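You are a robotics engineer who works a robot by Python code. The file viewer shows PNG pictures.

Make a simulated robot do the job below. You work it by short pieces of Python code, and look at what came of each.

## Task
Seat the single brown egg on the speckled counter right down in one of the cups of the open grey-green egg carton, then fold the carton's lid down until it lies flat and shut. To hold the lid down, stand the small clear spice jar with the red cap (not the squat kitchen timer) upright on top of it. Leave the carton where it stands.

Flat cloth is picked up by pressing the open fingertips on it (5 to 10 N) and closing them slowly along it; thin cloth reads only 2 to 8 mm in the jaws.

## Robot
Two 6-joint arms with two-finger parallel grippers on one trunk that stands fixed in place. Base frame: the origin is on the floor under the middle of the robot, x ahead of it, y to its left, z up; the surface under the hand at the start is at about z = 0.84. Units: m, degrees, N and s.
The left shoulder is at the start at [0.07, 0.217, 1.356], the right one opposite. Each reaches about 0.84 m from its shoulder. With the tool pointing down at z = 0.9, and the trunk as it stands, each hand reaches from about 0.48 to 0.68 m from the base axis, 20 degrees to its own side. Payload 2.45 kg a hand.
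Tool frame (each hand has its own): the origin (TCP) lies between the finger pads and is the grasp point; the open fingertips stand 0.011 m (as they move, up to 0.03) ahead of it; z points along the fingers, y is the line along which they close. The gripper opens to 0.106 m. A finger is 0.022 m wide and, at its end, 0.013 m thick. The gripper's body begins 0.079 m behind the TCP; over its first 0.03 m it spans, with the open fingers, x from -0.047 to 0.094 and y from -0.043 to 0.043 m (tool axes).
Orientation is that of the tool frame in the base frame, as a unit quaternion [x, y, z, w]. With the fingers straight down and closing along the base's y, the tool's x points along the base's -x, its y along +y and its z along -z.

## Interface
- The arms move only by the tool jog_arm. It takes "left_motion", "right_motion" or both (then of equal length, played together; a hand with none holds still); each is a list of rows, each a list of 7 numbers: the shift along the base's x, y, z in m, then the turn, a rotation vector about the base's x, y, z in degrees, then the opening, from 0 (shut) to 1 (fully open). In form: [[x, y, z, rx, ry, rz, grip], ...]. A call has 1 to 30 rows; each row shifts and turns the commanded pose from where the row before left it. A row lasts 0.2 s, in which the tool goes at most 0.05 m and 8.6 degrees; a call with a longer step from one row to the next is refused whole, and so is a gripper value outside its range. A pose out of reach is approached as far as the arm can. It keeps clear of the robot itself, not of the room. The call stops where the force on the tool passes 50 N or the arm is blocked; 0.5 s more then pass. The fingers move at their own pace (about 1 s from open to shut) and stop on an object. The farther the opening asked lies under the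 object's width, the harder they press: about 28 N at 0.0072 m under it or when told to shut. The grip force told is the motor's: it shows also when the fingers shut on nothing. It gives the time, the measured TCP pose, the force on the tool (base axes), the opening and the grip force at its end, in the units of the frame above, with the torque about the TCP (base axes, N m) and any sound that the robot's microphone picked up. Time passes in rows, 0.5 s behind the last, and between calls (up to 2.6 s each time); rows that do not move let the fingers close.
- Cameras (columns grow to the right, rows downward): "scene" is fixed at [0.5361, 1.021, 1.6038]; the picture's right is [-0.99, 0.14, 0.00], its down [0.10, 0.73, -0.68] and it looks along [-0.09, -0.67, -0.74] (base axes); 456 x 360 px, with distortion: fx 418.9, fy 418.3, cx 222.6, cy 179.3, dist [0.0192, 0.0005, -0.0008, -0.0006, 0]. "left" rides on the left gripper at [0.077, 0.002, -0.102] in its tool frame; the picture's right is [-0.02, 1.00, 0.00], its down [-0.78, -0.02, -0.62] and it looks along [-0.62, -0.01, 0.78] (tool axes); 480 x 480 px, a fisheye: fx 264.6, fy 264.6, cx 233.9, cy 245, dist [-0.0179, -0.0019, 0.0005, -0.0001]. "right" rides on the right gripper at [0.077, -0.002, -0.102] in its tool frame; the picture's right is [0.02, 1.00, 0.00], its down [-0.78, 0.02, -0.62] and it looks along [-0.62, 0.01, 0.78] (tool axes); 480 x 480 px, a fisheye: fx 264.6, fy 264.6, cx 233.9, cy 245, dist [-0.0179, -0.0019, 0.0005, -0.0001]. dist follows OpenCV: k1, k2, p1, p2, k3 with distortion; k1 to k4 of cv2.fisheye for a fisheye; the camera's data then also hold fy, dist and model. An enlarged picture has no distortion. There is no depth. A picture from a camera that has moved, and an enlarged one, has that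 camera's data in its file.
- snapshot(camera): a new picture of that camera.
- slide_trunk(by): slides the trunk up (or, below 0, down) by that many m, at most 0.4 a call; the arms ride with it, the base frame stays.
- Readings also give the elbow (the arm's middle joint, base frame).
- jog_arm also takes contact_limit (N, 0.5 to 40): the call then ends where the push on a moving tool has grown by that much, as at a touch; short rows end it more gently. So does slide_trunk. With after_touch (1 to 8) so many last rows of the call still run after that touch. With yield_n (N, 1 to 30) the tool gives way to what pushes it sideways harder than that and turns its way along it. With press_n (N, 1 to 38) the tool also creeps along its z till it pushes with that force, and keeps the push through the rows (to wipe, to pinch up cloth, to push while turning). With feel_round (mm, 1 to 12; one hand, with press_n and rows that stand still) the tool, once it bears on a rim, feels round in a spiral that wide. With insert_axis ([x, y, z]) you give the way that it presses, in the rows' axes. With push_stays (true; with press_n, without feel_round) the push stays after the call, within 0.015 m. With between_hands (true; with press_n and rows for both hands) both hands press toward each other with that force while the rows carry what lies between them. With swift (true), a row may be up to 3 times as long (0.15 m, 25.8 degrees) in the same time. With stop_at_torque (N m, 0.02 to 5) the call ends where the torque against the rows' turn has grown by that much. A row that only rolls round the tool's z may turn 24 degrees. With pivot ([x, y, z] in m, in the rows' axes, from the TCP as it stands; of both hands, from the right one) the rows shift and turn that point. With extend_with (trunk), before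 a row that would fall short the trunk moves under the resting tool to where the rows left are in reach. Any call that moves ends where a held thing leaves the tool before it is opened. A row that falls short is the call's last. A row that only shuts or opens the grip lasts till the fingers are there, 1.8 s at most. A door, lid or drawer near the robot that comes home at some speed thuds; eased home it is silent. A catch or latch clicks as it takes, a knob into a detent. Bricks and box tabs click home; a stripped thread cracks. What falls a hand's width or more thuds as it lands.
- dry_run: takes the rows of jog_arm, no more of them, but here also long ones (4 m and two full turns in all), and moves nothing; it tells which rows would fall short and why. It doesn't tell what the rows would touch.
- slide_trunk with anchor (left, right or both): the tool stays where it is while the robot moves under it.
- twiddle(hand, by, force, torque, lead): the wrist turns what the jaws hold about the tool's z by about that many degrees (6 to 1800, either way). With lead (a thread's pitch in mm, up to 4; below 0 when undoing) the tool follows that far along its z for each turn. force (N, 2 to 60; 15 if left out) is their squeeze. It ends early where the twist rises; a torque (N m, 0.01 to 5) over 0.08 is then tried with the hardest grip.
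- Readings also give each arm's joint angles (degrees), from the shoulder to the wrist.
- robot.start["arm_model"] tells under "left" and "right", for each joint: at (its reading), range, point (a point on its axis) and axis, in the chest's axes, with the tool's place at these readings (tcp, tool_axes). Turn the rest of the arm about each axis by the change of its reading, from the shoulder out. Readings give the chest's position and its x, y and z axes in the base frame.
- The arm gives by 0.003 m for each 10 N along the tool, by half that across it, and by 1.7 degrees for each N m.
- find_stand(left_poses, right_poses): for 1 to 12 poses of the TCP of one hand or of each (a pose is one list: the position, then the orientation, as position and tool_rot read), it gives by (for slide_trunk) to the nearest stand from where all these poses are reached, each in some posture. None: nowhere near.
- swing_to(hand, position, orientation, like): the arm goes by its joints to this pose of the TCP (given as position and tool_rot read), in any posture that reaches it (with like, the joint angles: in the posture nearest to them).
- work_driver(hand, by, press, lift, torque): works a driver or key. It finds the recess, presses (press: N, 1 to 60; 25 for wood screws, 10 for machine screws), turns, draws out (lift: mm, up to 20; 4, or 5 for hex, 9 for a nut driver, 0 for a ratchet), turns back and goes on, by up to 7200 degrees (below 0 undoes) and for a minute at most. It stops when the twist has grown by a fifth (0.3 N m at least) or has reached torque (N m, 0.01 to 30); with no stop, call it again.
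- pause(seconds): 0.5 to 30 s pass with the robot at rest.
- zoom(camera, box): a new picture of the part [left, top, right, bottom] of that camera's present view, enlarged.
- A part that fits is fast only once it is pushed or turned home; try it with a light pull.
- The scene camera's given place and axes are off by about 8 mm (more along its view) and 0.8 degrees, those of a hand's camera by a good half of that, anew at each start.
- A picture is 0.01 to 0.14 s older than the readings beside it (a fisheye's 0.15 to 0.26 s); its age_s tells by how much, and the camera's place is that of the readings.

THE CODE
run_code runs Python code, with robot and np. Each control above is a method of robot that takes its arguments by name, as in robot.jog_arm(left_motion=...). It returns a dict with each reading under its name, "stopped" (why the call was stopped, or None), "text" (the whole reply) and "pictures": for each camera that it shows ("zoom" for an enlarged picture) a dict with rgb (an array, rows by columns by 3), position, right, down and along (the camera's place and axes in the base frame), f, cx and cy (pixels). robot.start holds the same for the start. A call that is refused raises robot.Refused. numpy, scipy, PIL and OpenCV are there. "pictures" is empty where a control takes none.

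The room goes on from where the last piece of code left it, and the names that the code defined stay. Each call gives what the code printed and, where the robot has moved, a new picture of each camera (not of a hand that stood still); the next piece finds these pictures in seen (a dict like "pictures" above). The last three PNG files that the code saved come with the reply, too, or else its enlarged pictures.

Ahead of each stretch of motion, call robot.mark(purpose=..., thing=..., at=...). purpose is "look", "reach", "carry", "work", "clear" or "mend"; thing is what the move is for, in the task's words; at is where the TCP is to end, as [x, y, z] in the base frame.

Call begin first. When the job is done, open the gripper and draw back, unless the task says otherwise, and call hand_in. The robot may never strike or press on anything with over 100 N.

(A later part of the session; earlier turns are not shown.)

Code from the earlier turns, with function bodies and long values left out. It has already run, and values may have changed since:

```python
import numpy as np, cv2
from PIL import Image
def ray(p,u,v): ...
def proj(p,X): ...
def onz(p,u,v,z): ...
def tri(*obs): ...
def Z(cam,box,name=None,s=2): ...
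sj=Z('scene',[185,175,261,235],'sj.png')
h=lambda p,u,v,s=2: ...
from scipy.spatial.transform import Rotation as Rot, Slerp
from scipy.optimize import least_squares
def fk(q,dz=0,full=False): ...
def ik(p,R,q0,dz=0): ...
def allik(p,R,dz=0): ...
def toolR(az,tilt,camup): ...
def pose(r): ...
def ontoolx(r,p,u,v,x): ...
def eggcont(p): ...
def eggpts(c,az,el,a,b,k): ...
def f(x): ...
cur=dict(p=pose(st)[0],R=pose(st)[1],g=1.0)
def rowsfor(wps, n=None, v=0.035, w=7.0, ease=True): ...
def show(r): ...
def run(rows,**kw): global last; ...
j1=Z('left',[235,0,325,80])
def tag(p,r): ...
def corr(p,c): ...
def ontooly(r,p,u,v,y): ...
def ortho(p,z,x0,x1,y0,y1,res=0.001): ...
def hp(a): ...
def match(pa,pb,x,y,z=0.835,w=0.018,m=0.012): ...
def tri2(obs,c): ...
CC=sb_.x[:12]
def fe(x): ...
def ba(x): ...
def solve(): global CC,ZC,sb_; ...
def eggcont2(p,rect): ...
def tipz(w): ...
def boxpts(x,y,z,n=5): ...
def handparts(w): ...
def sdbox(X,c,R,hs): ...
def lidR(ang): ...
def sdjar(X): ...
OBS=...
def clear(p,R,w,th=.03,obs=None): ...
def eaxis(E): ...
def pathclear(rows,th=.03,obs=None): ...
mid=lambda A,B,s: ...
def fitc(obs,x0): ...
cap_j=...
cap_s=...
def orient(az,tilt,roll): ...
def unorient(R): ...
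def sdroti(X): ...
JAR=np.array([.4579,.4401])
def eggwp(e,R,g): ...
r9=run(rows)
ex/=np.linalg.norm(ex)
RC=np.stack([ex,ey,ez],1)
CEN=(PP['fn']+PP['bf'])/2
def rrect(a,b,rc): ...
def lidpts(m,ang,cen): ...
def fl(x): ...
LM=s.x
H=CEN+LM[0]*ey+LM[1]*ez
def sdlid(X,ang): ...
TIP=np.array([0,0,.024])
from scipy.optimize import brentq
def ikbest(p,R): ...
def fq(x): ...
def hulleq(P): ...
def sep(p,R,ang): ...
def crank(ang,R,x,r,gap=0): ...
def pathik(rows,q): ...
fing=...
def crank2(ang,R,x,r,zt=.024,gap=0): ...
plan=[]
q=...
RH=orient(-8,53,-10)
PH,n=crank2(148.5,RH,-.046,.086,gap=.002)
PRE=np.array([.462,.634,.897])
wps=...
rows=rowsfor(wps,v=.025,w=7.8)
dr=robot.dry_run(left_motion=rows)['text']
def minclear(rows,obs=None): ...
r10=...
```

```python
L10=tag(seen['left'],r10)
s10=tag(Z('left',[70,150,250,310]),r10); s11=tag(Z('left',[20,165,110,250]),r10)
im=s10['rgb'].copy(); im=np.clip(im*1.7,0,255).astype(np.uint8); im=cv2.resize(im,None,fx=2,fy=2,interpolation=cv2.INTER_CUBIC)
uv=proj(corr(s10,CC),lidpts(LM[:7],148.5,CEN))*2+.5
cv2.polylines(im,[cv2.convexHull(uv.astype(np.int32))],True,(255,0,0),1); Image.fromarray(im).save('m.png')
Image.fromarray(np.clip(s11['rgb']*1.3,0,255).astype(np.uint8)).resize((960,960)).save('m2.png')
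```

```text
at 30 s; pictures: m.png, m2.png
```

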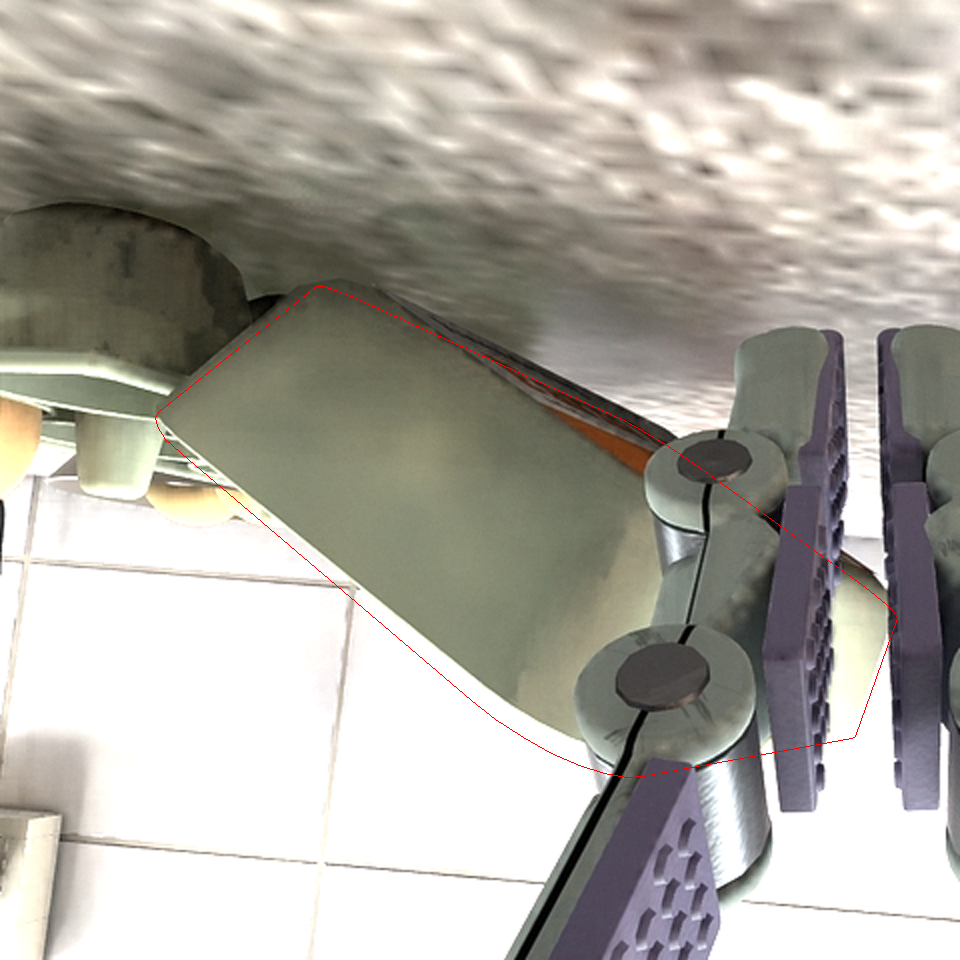

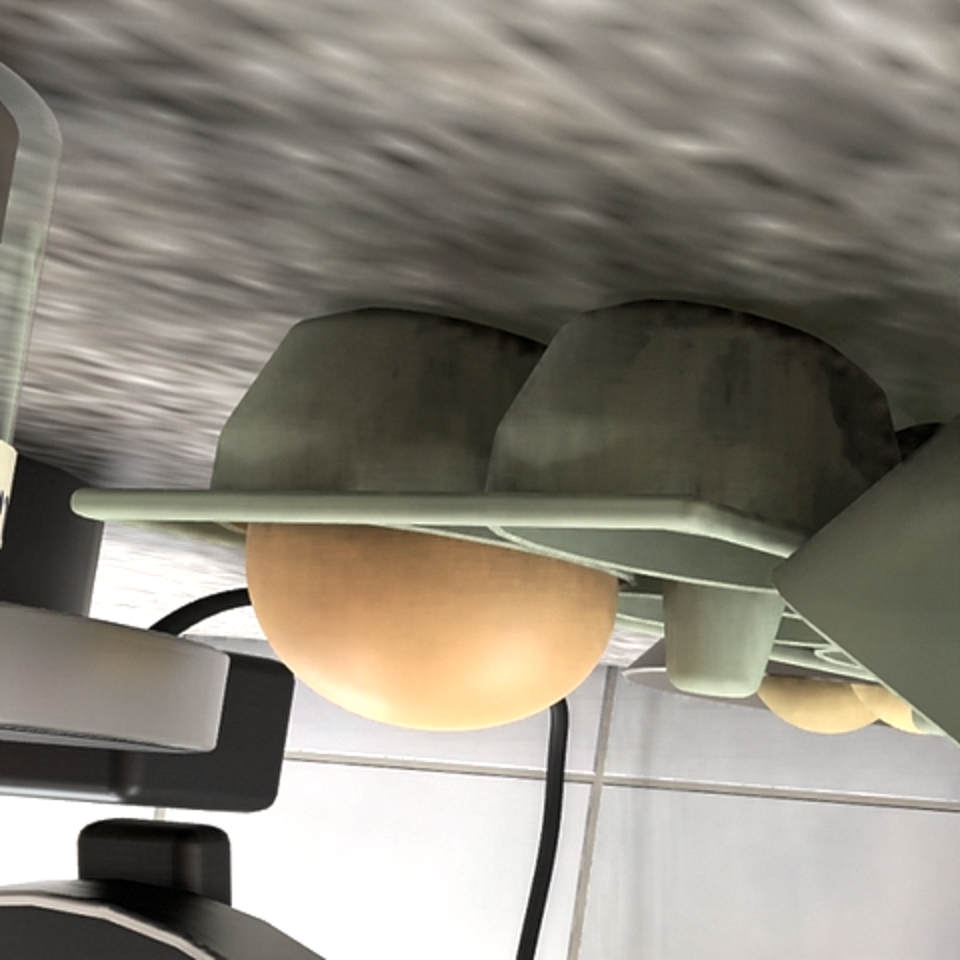

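```python
def sweep(ang):
    R=orient(np.interp(ang,[0,60,105,148.5],[12,0,-10,-8]),np.interp(ang,[0,60,120,148.5],[14,28,50,53]),np.interp(ang,[0,148.5],[0,-10]))
    x=np.interp(ang,[0,148.5],[-.036,-.045]); r=np.interp(ang,[0,90,148.5],[.076,.076,.085])
    n=np.interp(ang,[0,15,30,45,60,90,105,120,135,150],[.040,.043,.0455,.0465,.0465,.0475,.049,.054,.059,.0615])
    return H+lidR(ang)@[x,-r,n]-R@TIP,R,.03
ins=rowsfor([(PH+[-.012,.006,.001],orient(-8,52,-9),.03),(PH+[0,.001,-.001],RH,.03)],n=5,ease=False)
sv=dict(cur); cur['p'],cur['R']=PH+[0,.001,-.001],RH
rows=list(ins)
for a in (148,144,139,133,127,121,115,109,103,97,92,89):
    w_=sweep(a); rows+=rowsfor([w_],n=1); cur['p'],cur['R']=w_[0],w_[1]
cur.update(sv)
dr=robot.dry_run(left_motion=rows)['text']; print(dr,minclear(rows,{k:v for k,v in OBS.items() if k!='lid'}))
if dr.startswith('every row'):
    robot.mark(purpose='work',thing="egg carton's lid",at=sweep(0)[0].tolist())
    r11=run(rows)
    g11=Z('scene',[110,170,280,305],'g9.png')
```

```text
every row is in reach 0.0101
stopped: None
t: 34.2
left_position: [0.5162, 0.5609, 0.9709]
left_tool_rot: [0.006, 0.944, -0.037, 0.328]
left_wrist_force: [0.3, -0.1, 0.1]
left_wrist_torque: [0.01, 0.01, 0.03]
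left_gripper_width: 0.0038
left_gripper_force: 0.1
left_joint angles: [-9.1, 65.8, 0.0, 77.9, 85.4, -40.1, -21.8]
left_elbow: [0.0819, 0.4895, 1.2312]
left joints allow a turn about the tool's z of: [150.0, -190.0]
trunk travel left (down, up): [-0.828, 0.112]
chest position: [0.0053, 0.0016, 1.3551]
err [-0.0007 -0.0026  0.0003] [-0.0385  0.0936 -0.2943]
at 34 s; pictures: scene, left, g9.png
```

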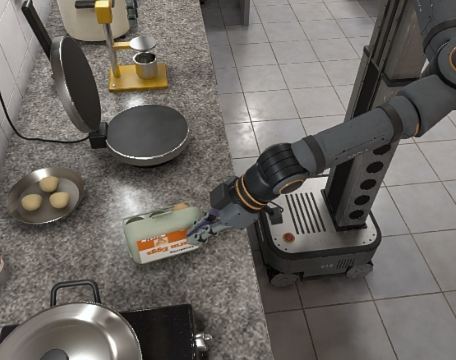

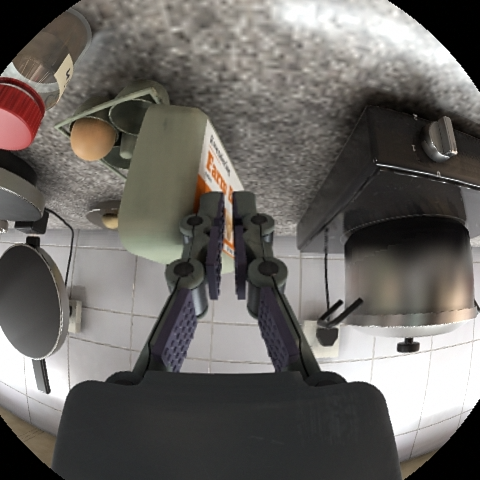

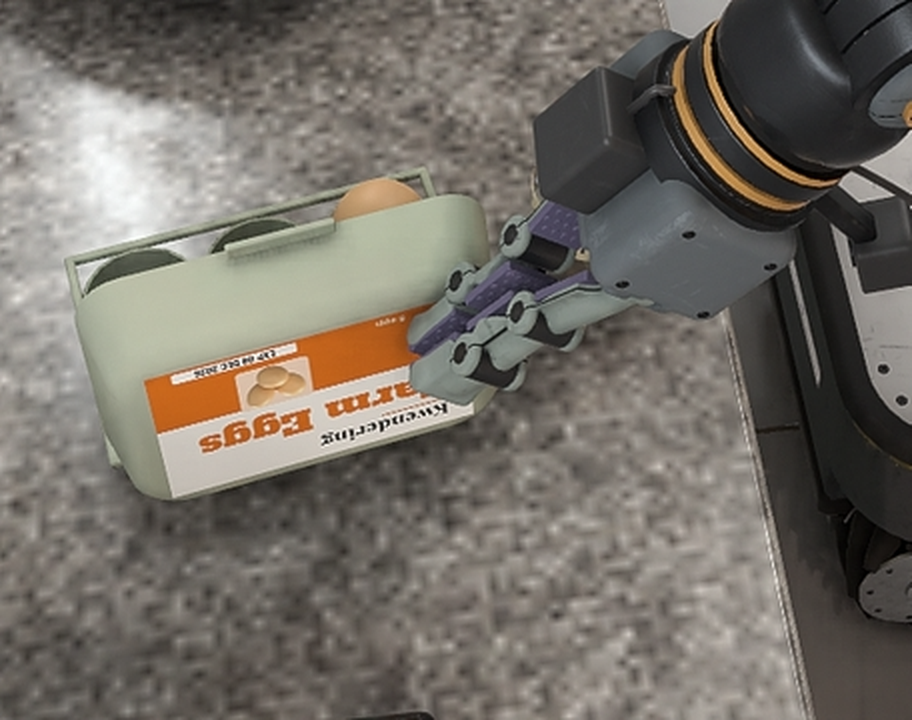

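```python
print(onz(*h(corr(g11,CC),424,169),.8725),onz(*h(corr(g11,CC),69,261),.8725))
cur['p'],cur['R']=pose(r11); sv=dict(cur); rows=[]
for a in (85,79,72,65,58,51,44,37,30,23,17,12,9):
    w_=sweep(a); rows+=rowsfor([w_],n=1); cur['p'],cur['R']=w_[0],w_[1]
cur.update(sv)
dr=robot.dry_run(left_motion=rows)['text']; print(dr,minclear(rows,{k:v for k,v in OBS.items() if k!='lid'}))
if dr.startswith('every row'):
    r12=run(rows)
    g12=Z('scene',[110,170,240,280],'g9.png'); s12=tag(Z('left',[130,20,370,260],'m.png'),r12)
```

```text
[0.5285 0.406  0.8725] [0.6779 0.4367 0.8725]
every row is in reach 0.0308
stopped: None
t: 38.1
left_position: [0.5542, 0.4506, 0.9512]
left_tool_rot: [-0.095, 0.986, 0.011, 0.138]
left_wrist_force: [0.2, 0.1, 0.5]
left_wrist_torque: [-0.04, -0.01, 0.01]
left_gripper_width: 0.0044
left_gripper_force: 0.2
left_joint angles: [18.0, 35.3, 0.0, 79.6, 32.6, -83.4, 5.0]
left_elbow: [0.1729, 0.3854, 1.1351]
left joints allow a turn about the tool's z of: [170.0, -160.0]
trunk travel left (down, up): [-0.828, 0.112]
chest position: [0.0046, 0.0017, 1.3547]
heard: click
err [ 0.0004  0.0011 -0.    ] [-0.1254  0.1688  0.1876]
at 38 s; pictures: scene, left, g9.png, m.png
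```

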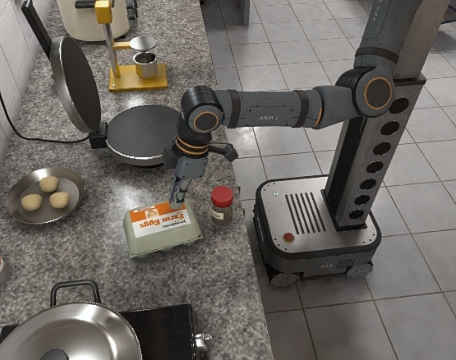

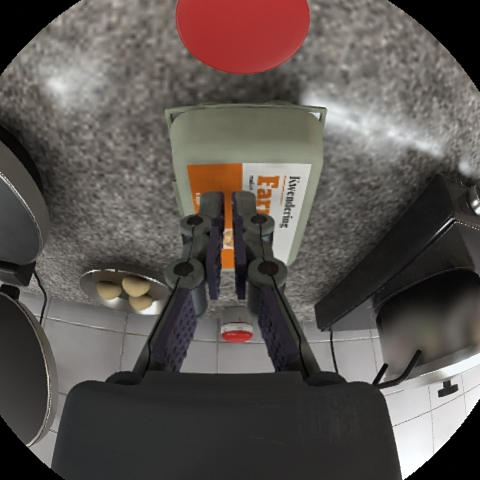

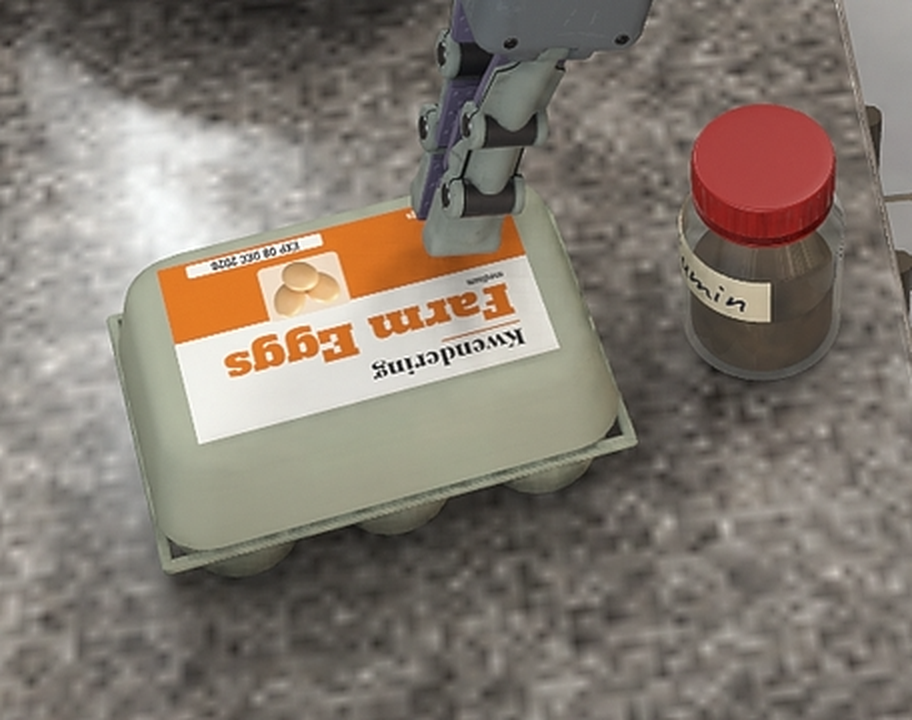

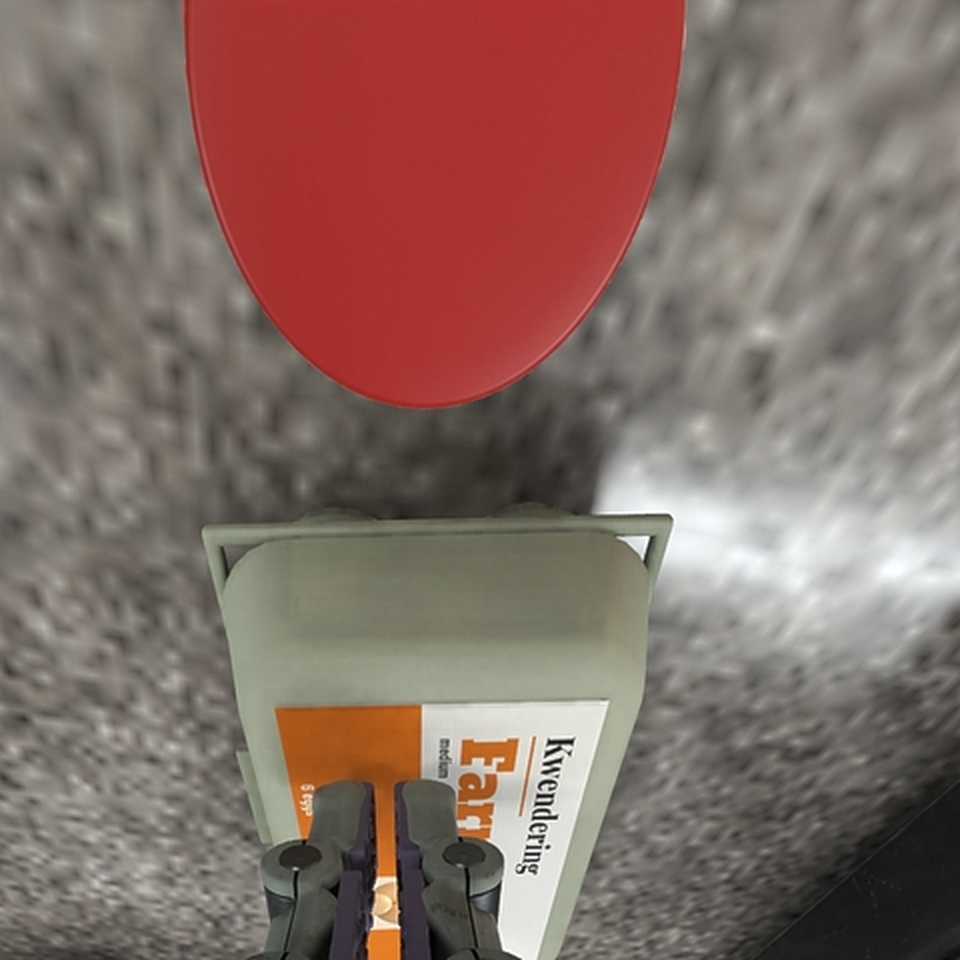

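```python
L12=tag(seen['left'],r12)
T3={'nb':[h(g12,559,348),h(s12,608,700)],'nf':[h(g12,503,188),h(s12,275,708)],'nm':[h(g12,527,255),h(s12,421,705)],'fb':[h(g12,199,444),(L12,287,265)],'bn':[h(g12,631,441),h(s12,666,519)]}
for k,t in T3.items():
    X,e=tri2(t,CC); print(k,X,np.abs(e).max().round(4))
cs_=[onz(*h(corr(g12,CC),*uv),.906) for uv in [(559,348),(199,444),(157,270)]]; print(cs_,(cs_[0]+cs_[2])/2)
print([onz(*h(corr(s12,CC),*uv),.906) for uv in [(608,700),(275,708)]])
print([onz(*h(corr(s12,CC),*uv),.8725) for uv in [(666,519),(209,532)]])
print([onz(*h(corr(g12,CC),*uv),.8725) for uv in [(631,441),(168,567),(113,320)]])
cap_n=[(189,60),(205,170),(250,290),(330,375),(430,404),(520,365),(600,270),(660,150),(684,40)]
print('cap',fitc([(j1,cap_j,1),(sj,cap_s,2),(s12,cap_n,2)],[.457,.44,.925,.023]),fitc([(j1,cap_j,1),(s12,cap_n,2),(L12,[(176,18),(310,20)],1)],[.457,.44,.925,.023]))
im=cv2.resize(sj['rgb'],None,fx=2,fy=2); a=np.linspace(0,2*np.pi,60)
for z,r in [(.842,.026),(.87,.0265),(.898,.0265),(.914,.0235),(.929,.0233)]:
    cv2.polylines(im,[(proj(corr(sj,CC),np.c_[JAR[0]+r*np.cos(a),JAR[1]+r*np.sin(a),np.full(60,z)])*2+.5).astype(np.int32)],True,(0,255,0),1)
Image.fromarray(im).save('m.png')
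```

```text
nb [0.5308 0.4947 0.9093] 0.0003
nf [0.5439 0.4255 0.9095] 0.0006
nm [0.5381 0.4558 0.9098] 0.0004
fb [0.6433 0.5176 0.908 ] 0.0006
bn [0.5096 0.5065 0.8706] 0.0
[array([0.5305, 0.4924, 0.906 ]), array([0.6443, 0.5151, 0.906 ]), array([0.658 , 0.4442, 0.906 ])] [0.5942 0.4683 0.906 ]
[array([0.5333, 0.4963, 0.906 ]), array([0.5476, 0.4247, 0.906 ])]
[array([0.509 , 0.5057, 0.8725]), array([0.5288, 0.4064, 0.8725])]
[array([0.5097, 0.5078, 0.8725]), array([0.6584, 0.5367, 0.8725]), array([0.6776, 0.4366, 0.8725])]
cap (array([0.4578, 0.4398, 0.9289, 0.0231]), np.float64(0.0013048929491970805)) (array([0.4581, 0.4396, 0.9294, 0.0231]), np.float64(0.0013636154409624977))
at 38 s; pictures: m.png
```

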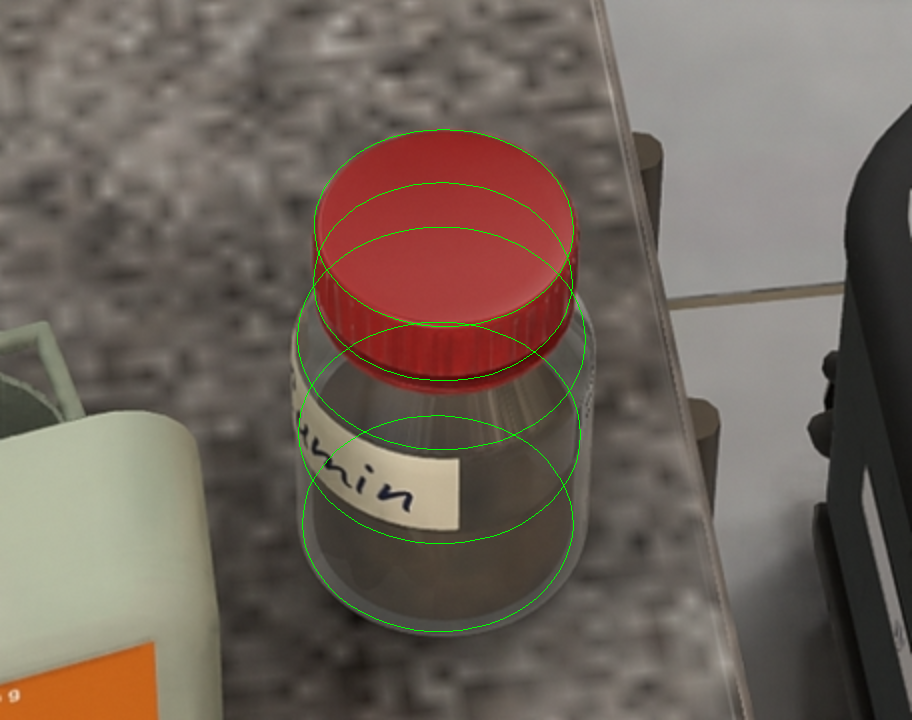

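```python
cur['p'],cur['R']=pose(r12); JAR=np.array([.4578,.4398]); RJ=orient(12,0,0); PJ=np.r_[JAR,.896]
wps=[([.53,.448,.978],orient(11,12,0),.35),([.48,.442,.983],orient(12,3,0),.75),(np.r_[JAR,.968],RJ,.78),(PJ,RJ,.78)]
rows=rowsfor(wps,v=.02)
ob=dict(OBS); ob['lid']=lambda X:sdlid(X,0); pathclear(rows,.02,ob)
dr=robot.dry_run(left_motion=rows)['text']; print(dr)
if dr.startswith('every row'):
    robot.mark(purpose='reach',thing='spice jar with the red cap',at=PJ.tolist())
    r13=run(rows)
    g13=Z('scene',[170,150,280,245],'g9.png'); s13=tag(Z('left',[110,130,350,380],'m.png'),r13)
```

```text
0 [0.5489 0.45   0.957 ] {}
1 [0.5384 0.4489 0.9687] {}
2 [0.5228 0.4471 0.9787] {}
3 [0.5033 0.4448 0.9807] {}
4 [0.4838 0.4425 0.9826] {}
5 [0.4669 0.4407 0.9741] {}
6 [0.4578 0.4398 0.9592] {'tip+/jar': 0.0179, 'tip-/jar': 0.0179}
7 [0.4578 0.4398 0.9395] {'tip+/jar': 0.0143, 'tip-/jar': 0.0143}
8 [0.4578 0.4398 0.9197] {'tip+/jar': 0.0143, 'knuck+/jar': 0.0143, 'tip-/jar': 0.0143, 'knuck-/jar': 0.0143}
9 [0.4578 0.4398 0.9039] {'tip+/jar': 0.0143, 'knuck+/jar': 0.0143, 'tip-/jar': 0.0143, 'knuck-/jar': 0.0143}
10 [0.4578 0.4398 0.896 ] {'tip+/jar': 0.0143, 'knuck+/jar': 0.0143, 'tip-/jar': 0.0143, 'knuck-/jar': 0.0143}
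every row is in reach
stopped: None
t: 40.8
left_position: [0.4576, 0.4402, 0.8967]
left_tool_rot: [-0.104, 0.995, 0.001, 0.0]
left_wrist_force: [-0.6, 0.7, -0.1]
left_wrist_torque: [0.0, 0.01, 0.0]
left_gripper_width: 0.0814
left_gripper_force: 0.1
left_joint angles: [8.1, 37.3, 0.0, 83.0, 36.7, -92.3, 7.8]
left_elbow: [0.1331, 0.3966, 1.1249]
left joints allow a turn about the tool's z of: [180.0, -160.0]
trunk travel left (down, up): [-0.828, 0.112]
chest position: [0.0043, 0.0018, 1.3547]
err [-0.0002  0.0004  0.0007] [ 0.1139  0.012  -0.0659]
at 41 s; pictures: scene, left, g9.png, m.png
```

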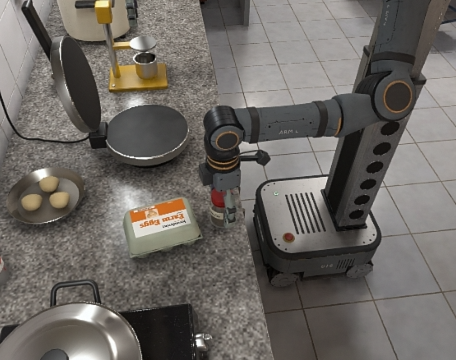

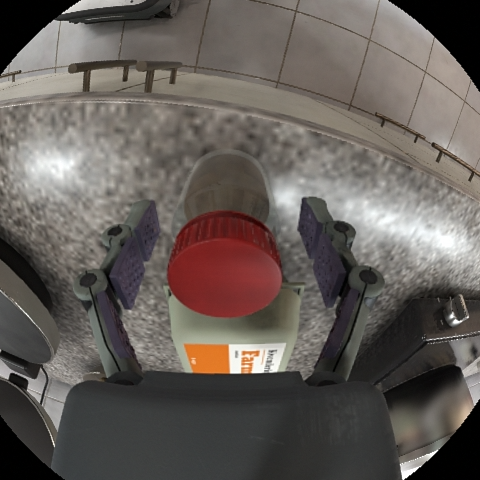

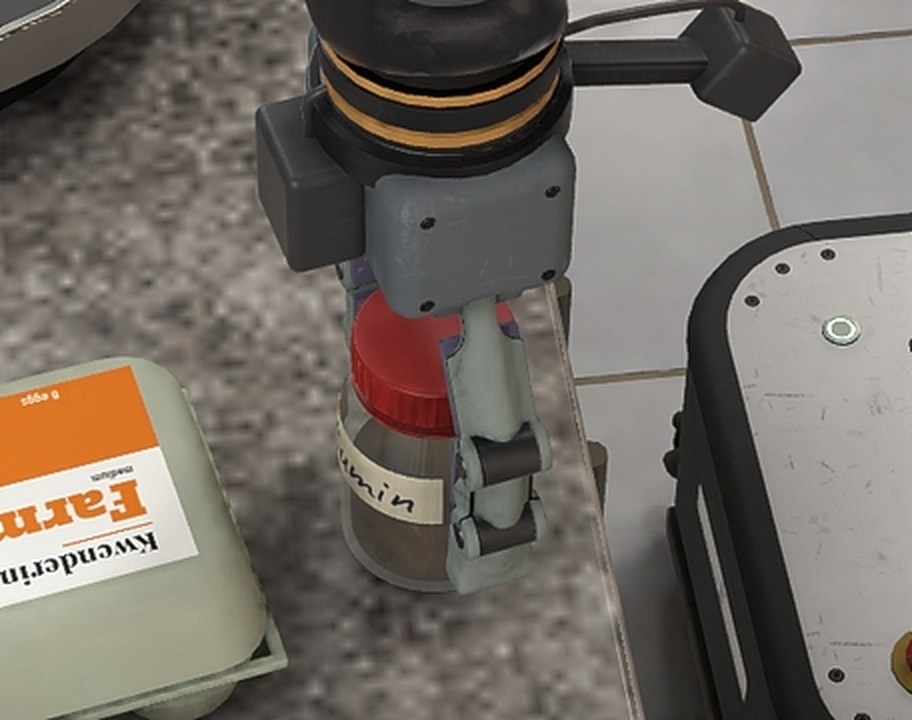

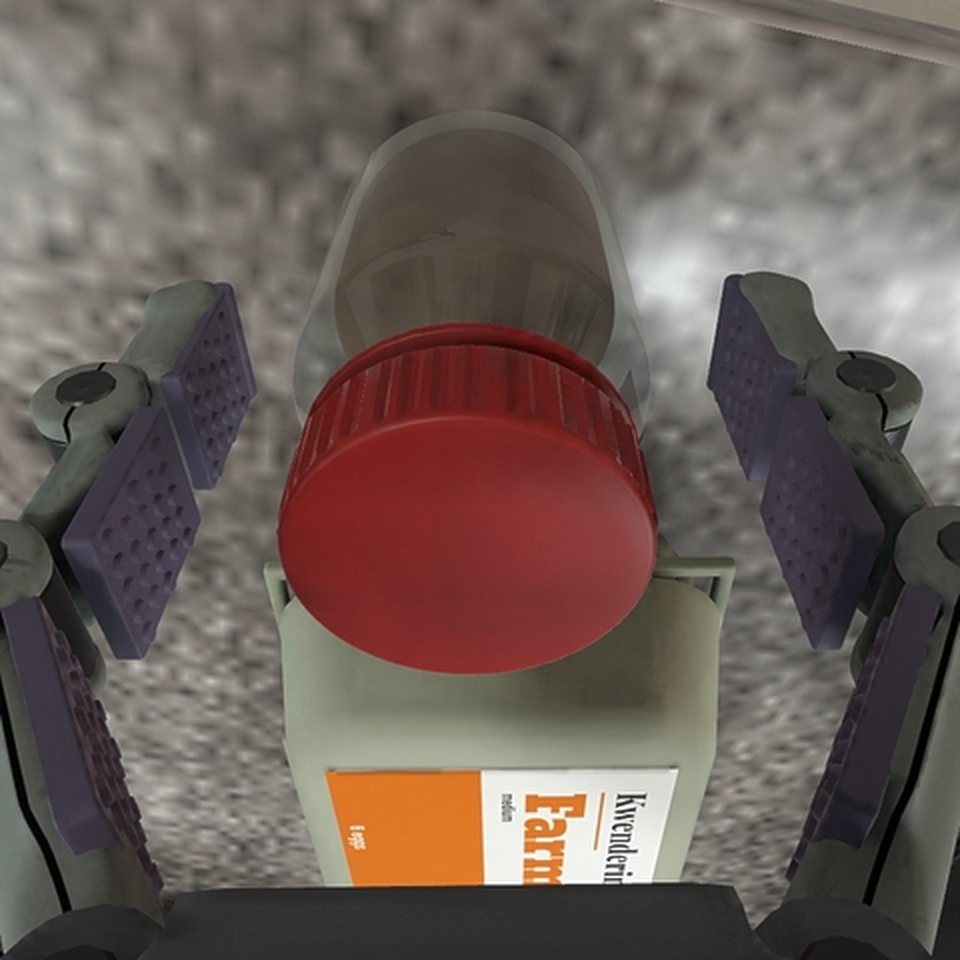

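```python
P13,R13=pose(r13)
pts=np.array([onz(*h(corr(s13,CC),u,v),.929)[:2] for u,v in [(281,540),(320,462),(400,421),(470,414),(560,432),(635,485),(655,545),(620,615),(550,660),(470,673),(380,657),(310,605)]])
s=least_squares(lambda x:np.linalg.norm(pts-x[:2],axis=1)-x[2],[.457,.44,.023]); print(s.x,s.x[:2]-P13[:2])
d=np.clip(s.x[:2]-P13[:2],-.002,.002)
r14=run([[d[0],d[1],0,0,0,0,.66]]+[[0,0,0,0,0,0,g] for g in (.57,.51,.465,.465)])
s14=tag(Z('left',[110,130,350,380],'m.png'),r14)
```

```text
[0.4572 0.4395 0.0229] [-0.0004 -0.0007]
stopped: None
t: 43.1
left_position: [0.4581, 0.4392, 0.8957]
left_tool_rot: [-0.104, 0.995, -0.001, 0.002]
left_wrist_force: [0.1, 0.3, 1.4]
left_mean force: [0.05, -0.07, 0.42]
left_wrist_torque: [0.02, -0.01, -0.02]
left_gripper_width: 0.0542
left_gripper_force: 16.3
left_joint angles: [7.9, 37.3, 0.0, 83.2, 37.0, -92.0, 7.9]
left_elbow: [0.1314, 0.397, 1.1281]
left joints allow a turn about the tool's z of: [180.0, -160.0]
trunk travel left (down, up): [-0.828, 0.112]
chest position: [0.0041, 0.0017, 1.3547]
err [ 0.0007  0.0001 -0.0003] [-0.09   -0.2398 -0.0659]
at 43 s; pictures: scene, left, m.png
```

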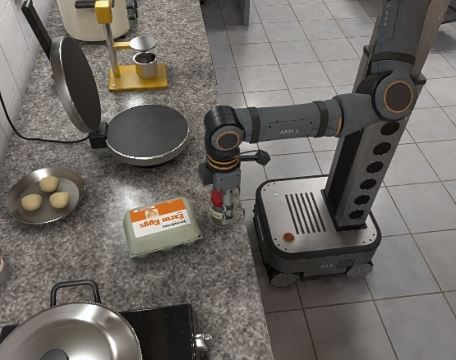

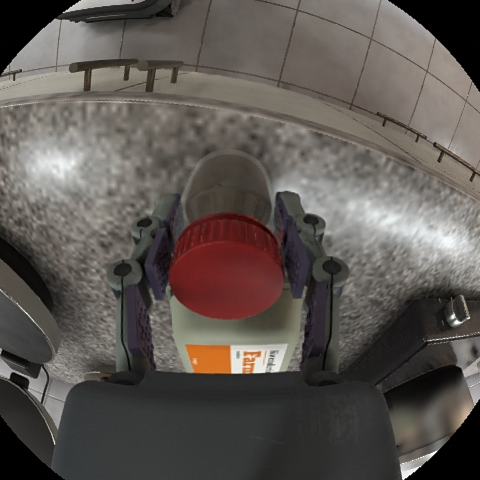

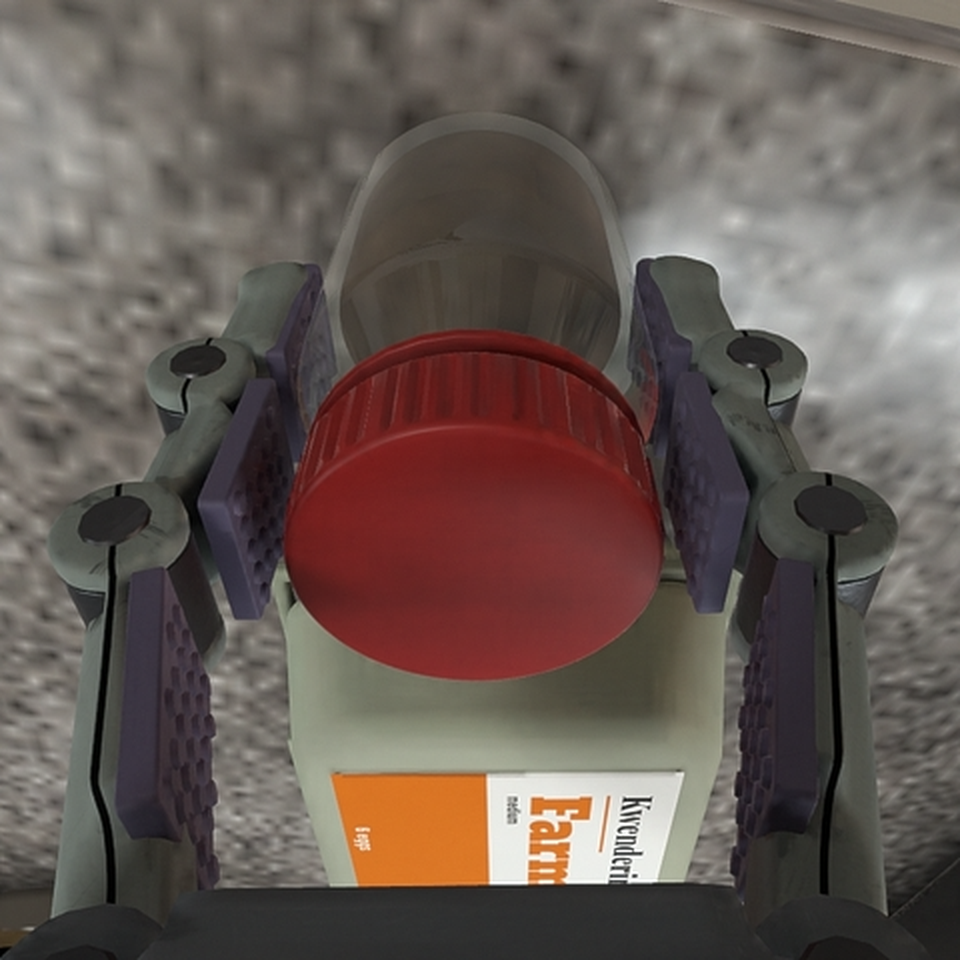

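```python
P14,R14=pose(r14); cur['p'],cur['R']=P14,R14; GJ=.465
TG=np.array([.5938,.4712,P14[2]+.0695])
wps=[(P14+[.002,0,.065],R14,GJ),(P14+[.025,.006,.095],R14,GJ),(TG+[-.02,-.005,.026],R14,GJ),(TG+[0,0,.009],R14,GJ)]
rows=rowsfor(wps,v=.022)
dr=robot.dry_run(left_motion=rows+[[0,0,-.015,0,0,0,GJ]])['text']; print(dr)
if dr.startswith('every row'):
    robot.mark(purpose='carry',thing='spice jar with the red cap',at=TG.tolist())
    r15=run(rows)
    g15=Z('scene',[105,160,235,270],'g9.png'); s15=tag(Z('left',[110,130,350,380],'m.png'),r15)
```

```text
every row is in reach
stopped: None
t: 46.6
left_position: [0.5955, 0.4699, 0.976]
left_tool_rot: [-0.105, 0.994, 0.001, 0.002]
left_wrist_force: [-0.7, 0.5, -0.6]
left_wrist_torque: [0.0, 0.02, 0.02]
left_gripper_width: 0.0542
left_gripper_force: 15.8
left_joint angles: [48.2, 27.1, 0.0, 42.8, 17.7, -93.5, -7.5]
left_elbow: [0.2865, 0.3555, 1.2029]
left joints allow a turn about the tool's z of: [160.0, -180.0]
trunk travel left (down, up): [-0.828, 0.112]
chest position: [0.007, 0.0019, 1.3559]
err [ 0.0017 -0.0013  0.0018] [0.2277 0.0237 0.1264]
at 47 s; pictures: scene, left, g9.png, m.png
```

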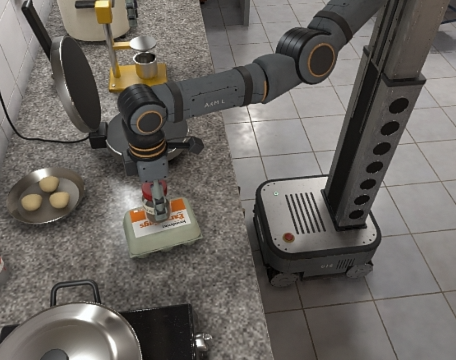

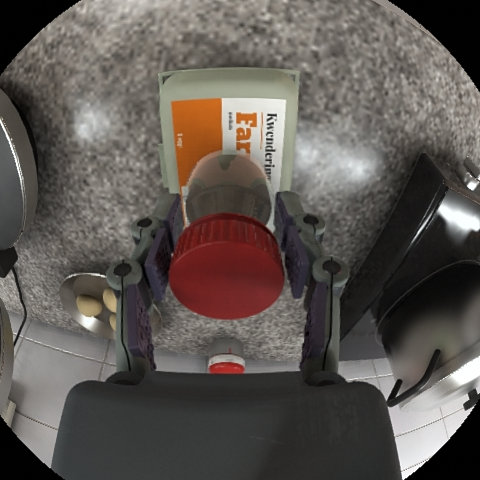

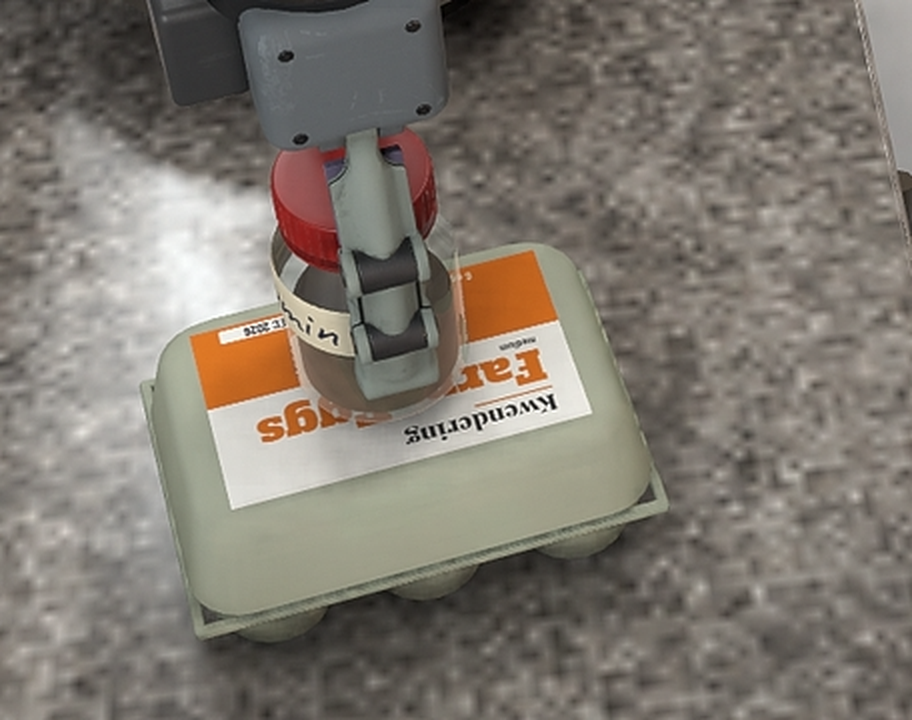

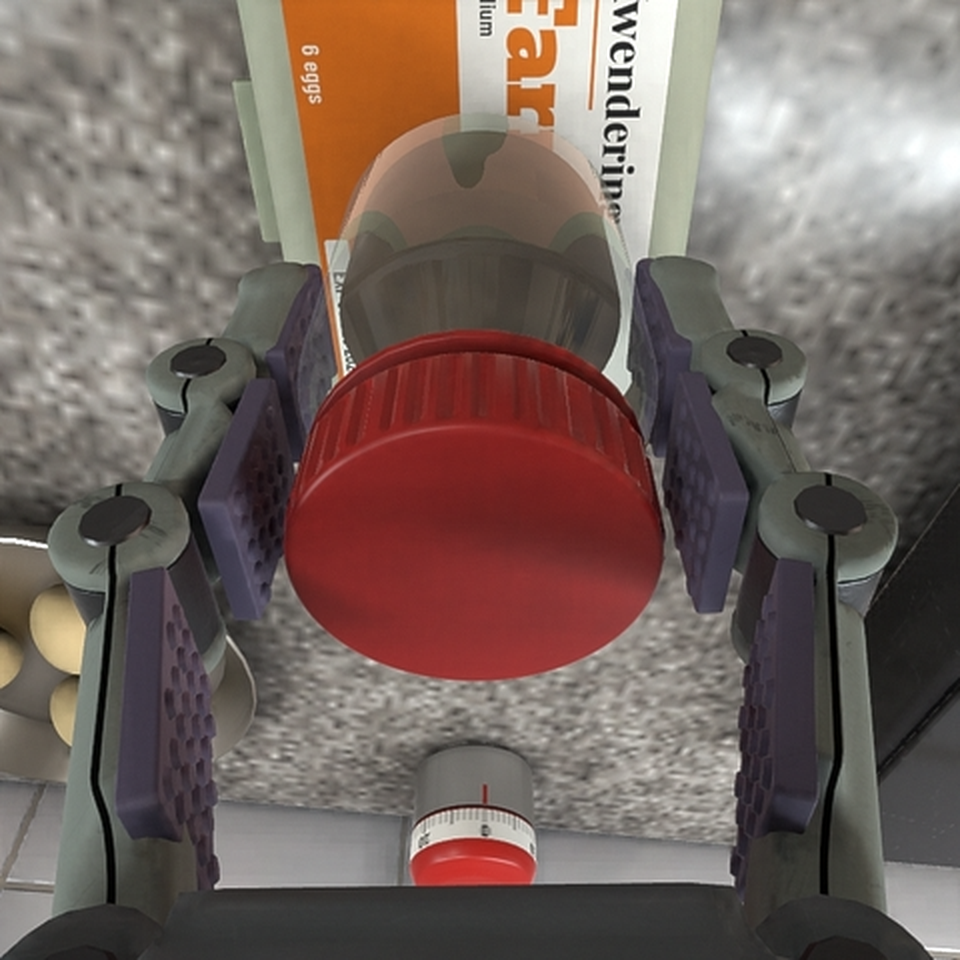

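```python
cur['p'],cur['R']=pose(r15)
r16=run([[-.0003,.0002,-.002,0,0,0,GJ]]*4+[[0,0,-.0012,0,0,0,GJ]]*9,contact_limit=2.5)
print(np.array(r16['left_position'])-P14)
g16=Z('scene',[105,160,235,270],'g9.png')
```

```text
stopped: stopped in row 7 (left hand): the force on the tool changed by as much as was asked; the commanded pose now lies on the row's line, as far along as the tool got
t: 48.6
left_position: [0.5927, 0.4714, 0.9659]
left_tool_rot: [-0.105, 0.994, 0.001, 0.002]
left_wrist_force: [-0.8, -0.1, -0.1]
left_wrist_torque: [0.01, -0.05, -0.01]
left_gripper_width: 0.0542
left_gripper_force: 16.6
left_joint angles: [47.5, 27.1, 0.0, 42.3, 17.9, -92.4, -7.7]
left_elbow: [0.2873, 0.3501, 1.2002]
left joints allow a turn about the tool's z of: [160.0, -180.0]
trunk travel left (down, up): [-0.828, 0.112]
chest position: [0.0068, 0.002, 1.3558]
stopped in row 7 (left hand): the force on the tool changed by as much as was asked; the commanded pose now lies on the row's line, as far along as the tool got
err [0. 0. 0.] [0. 0. 0.]
[0.1346 0.0322 0.0702]
at 49 s; pictures: scene, left, g9.png
```

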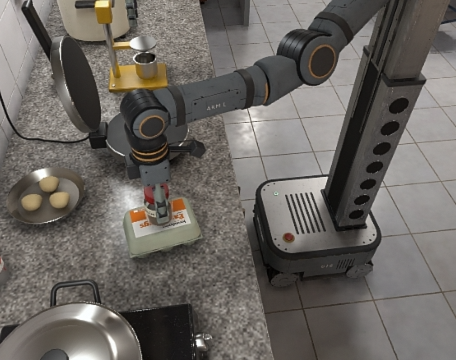

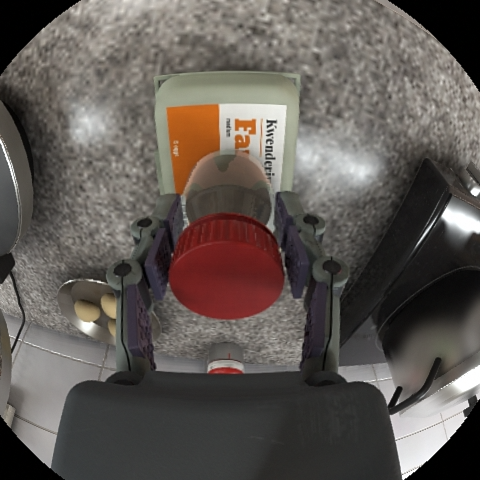

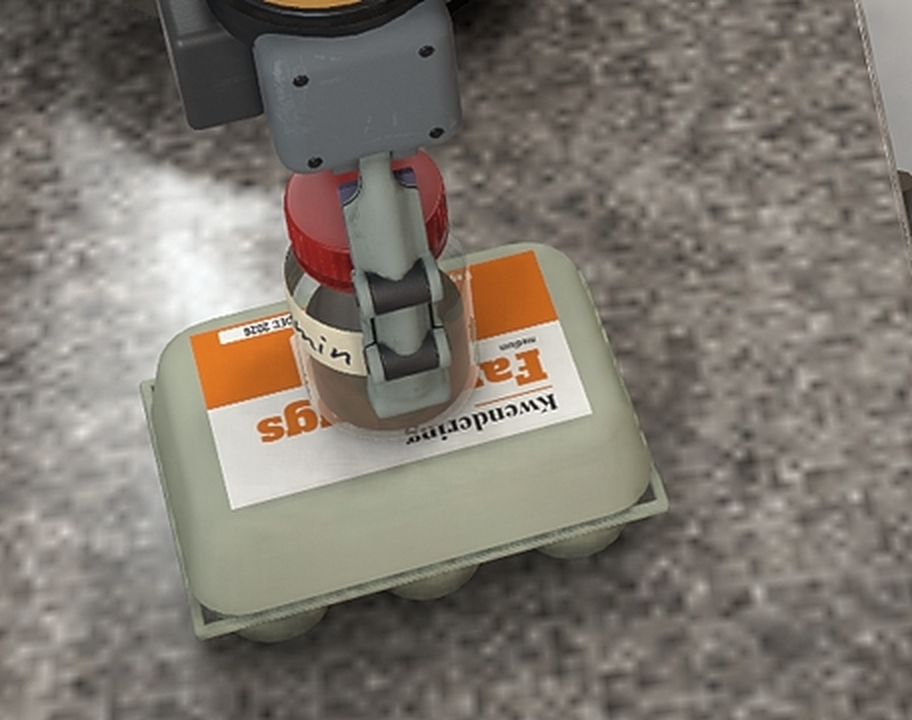

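```python
P16,R16=pose(r16); cur['p'],cur['R'],cur['g']=P16,R16,.78
END=P16-.10*ex+[0,0,.115]
rows=[[0,0,0,0,0,0,g] for g in (.52,.6,.72,.78)]+rowsfor([(P16-.012*ex+[0,0,.06],R16,.85),(END,R16,.85)],v=.025)
dr=robot.dry_run(left_motion=rows)['text']; print(dr)
if dr.startswith('every row'):
    robot.mark(purpose='clear',thing='spice jar with the red cap',at=END.tolist())
    r17=run(rows)
    g17=Z('scene',[105,160,235,270],'g9.png'); s17=tag(Z('left',[150,130,310,320],'m.png'),r17)
```

```text
every row is in reach
stopped: None
t: 52.2
left_position: [0.4935, 0.4522, 1.0804]
left_tool_rot: [-0.105, 0.994, 0.001, 0.001]
left_wrist_force: [0.4, 0.1, 0.7]
left_wrist_torque: [-0.02, -0.01, 0.01]
left_gripper_width: 0.0886
left_gripper_force: 0.2
left_joint angles: [26.0, 45.0, 0.0, 89.3, 44.6, -115.2, 11.4]
left_elbow: [0.1896, 0.4268, 1.1805]
left joints allow a turn about the tool's z of: [180.0, -160.0]
trunk travel left (down, up): [-0.828, 0.112]
chest position: [0.0052, 0.0022, 1.3549]
err [-0.0014  0.0016 -0.0005] [-0.012   0.114   0.0001]
at 52 s; pictures: scene, left, g9.png, m.png
```

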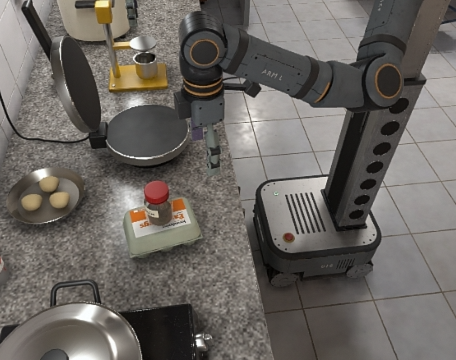

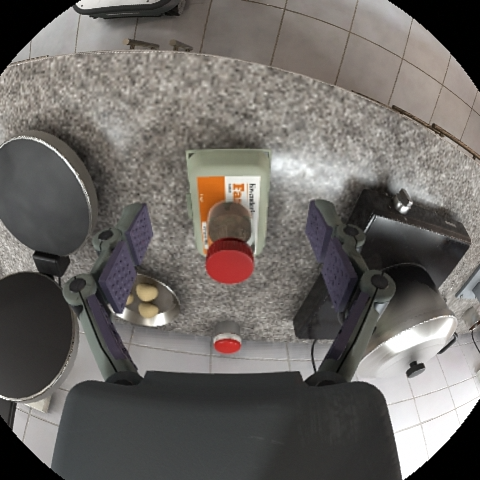

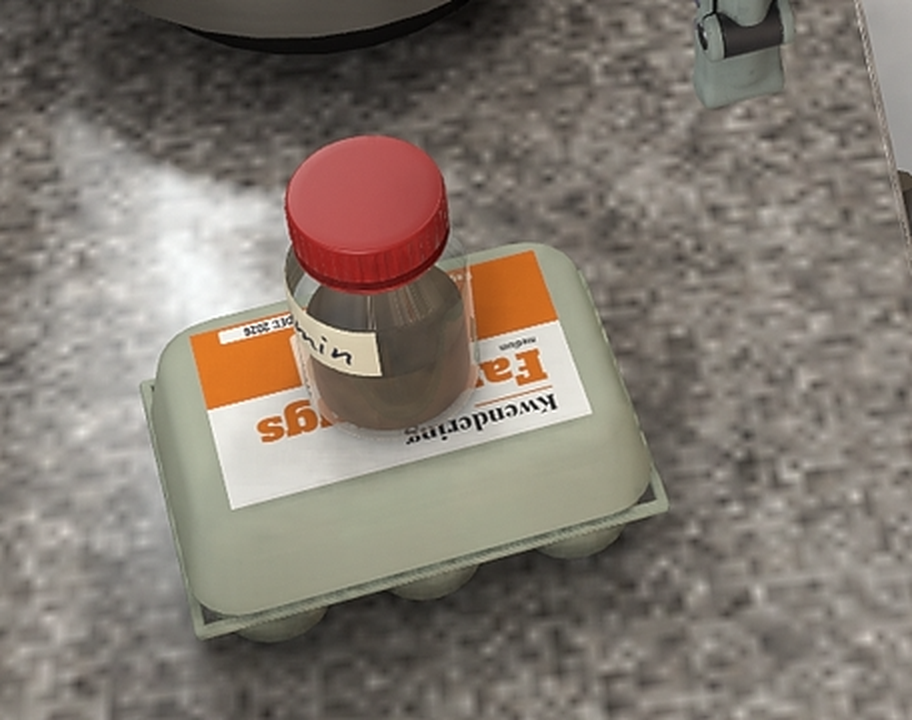

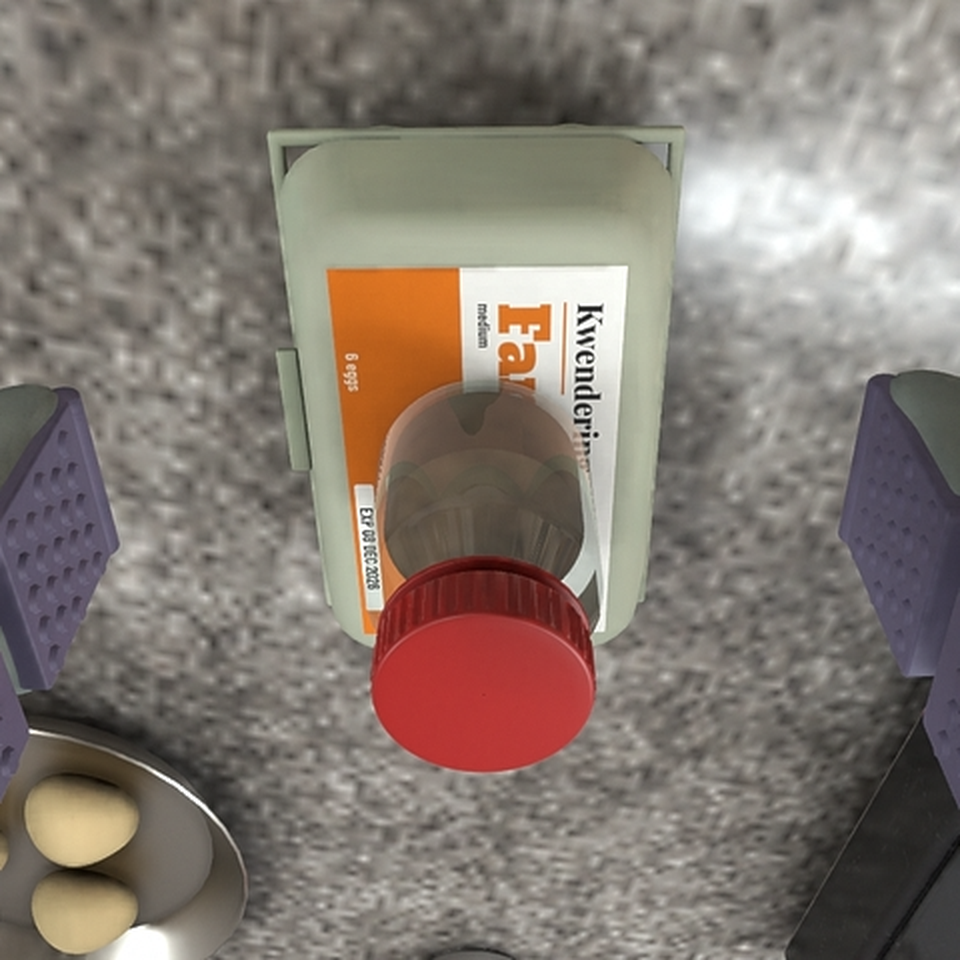

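Request:
hand_in()

```text
Handed in.
```

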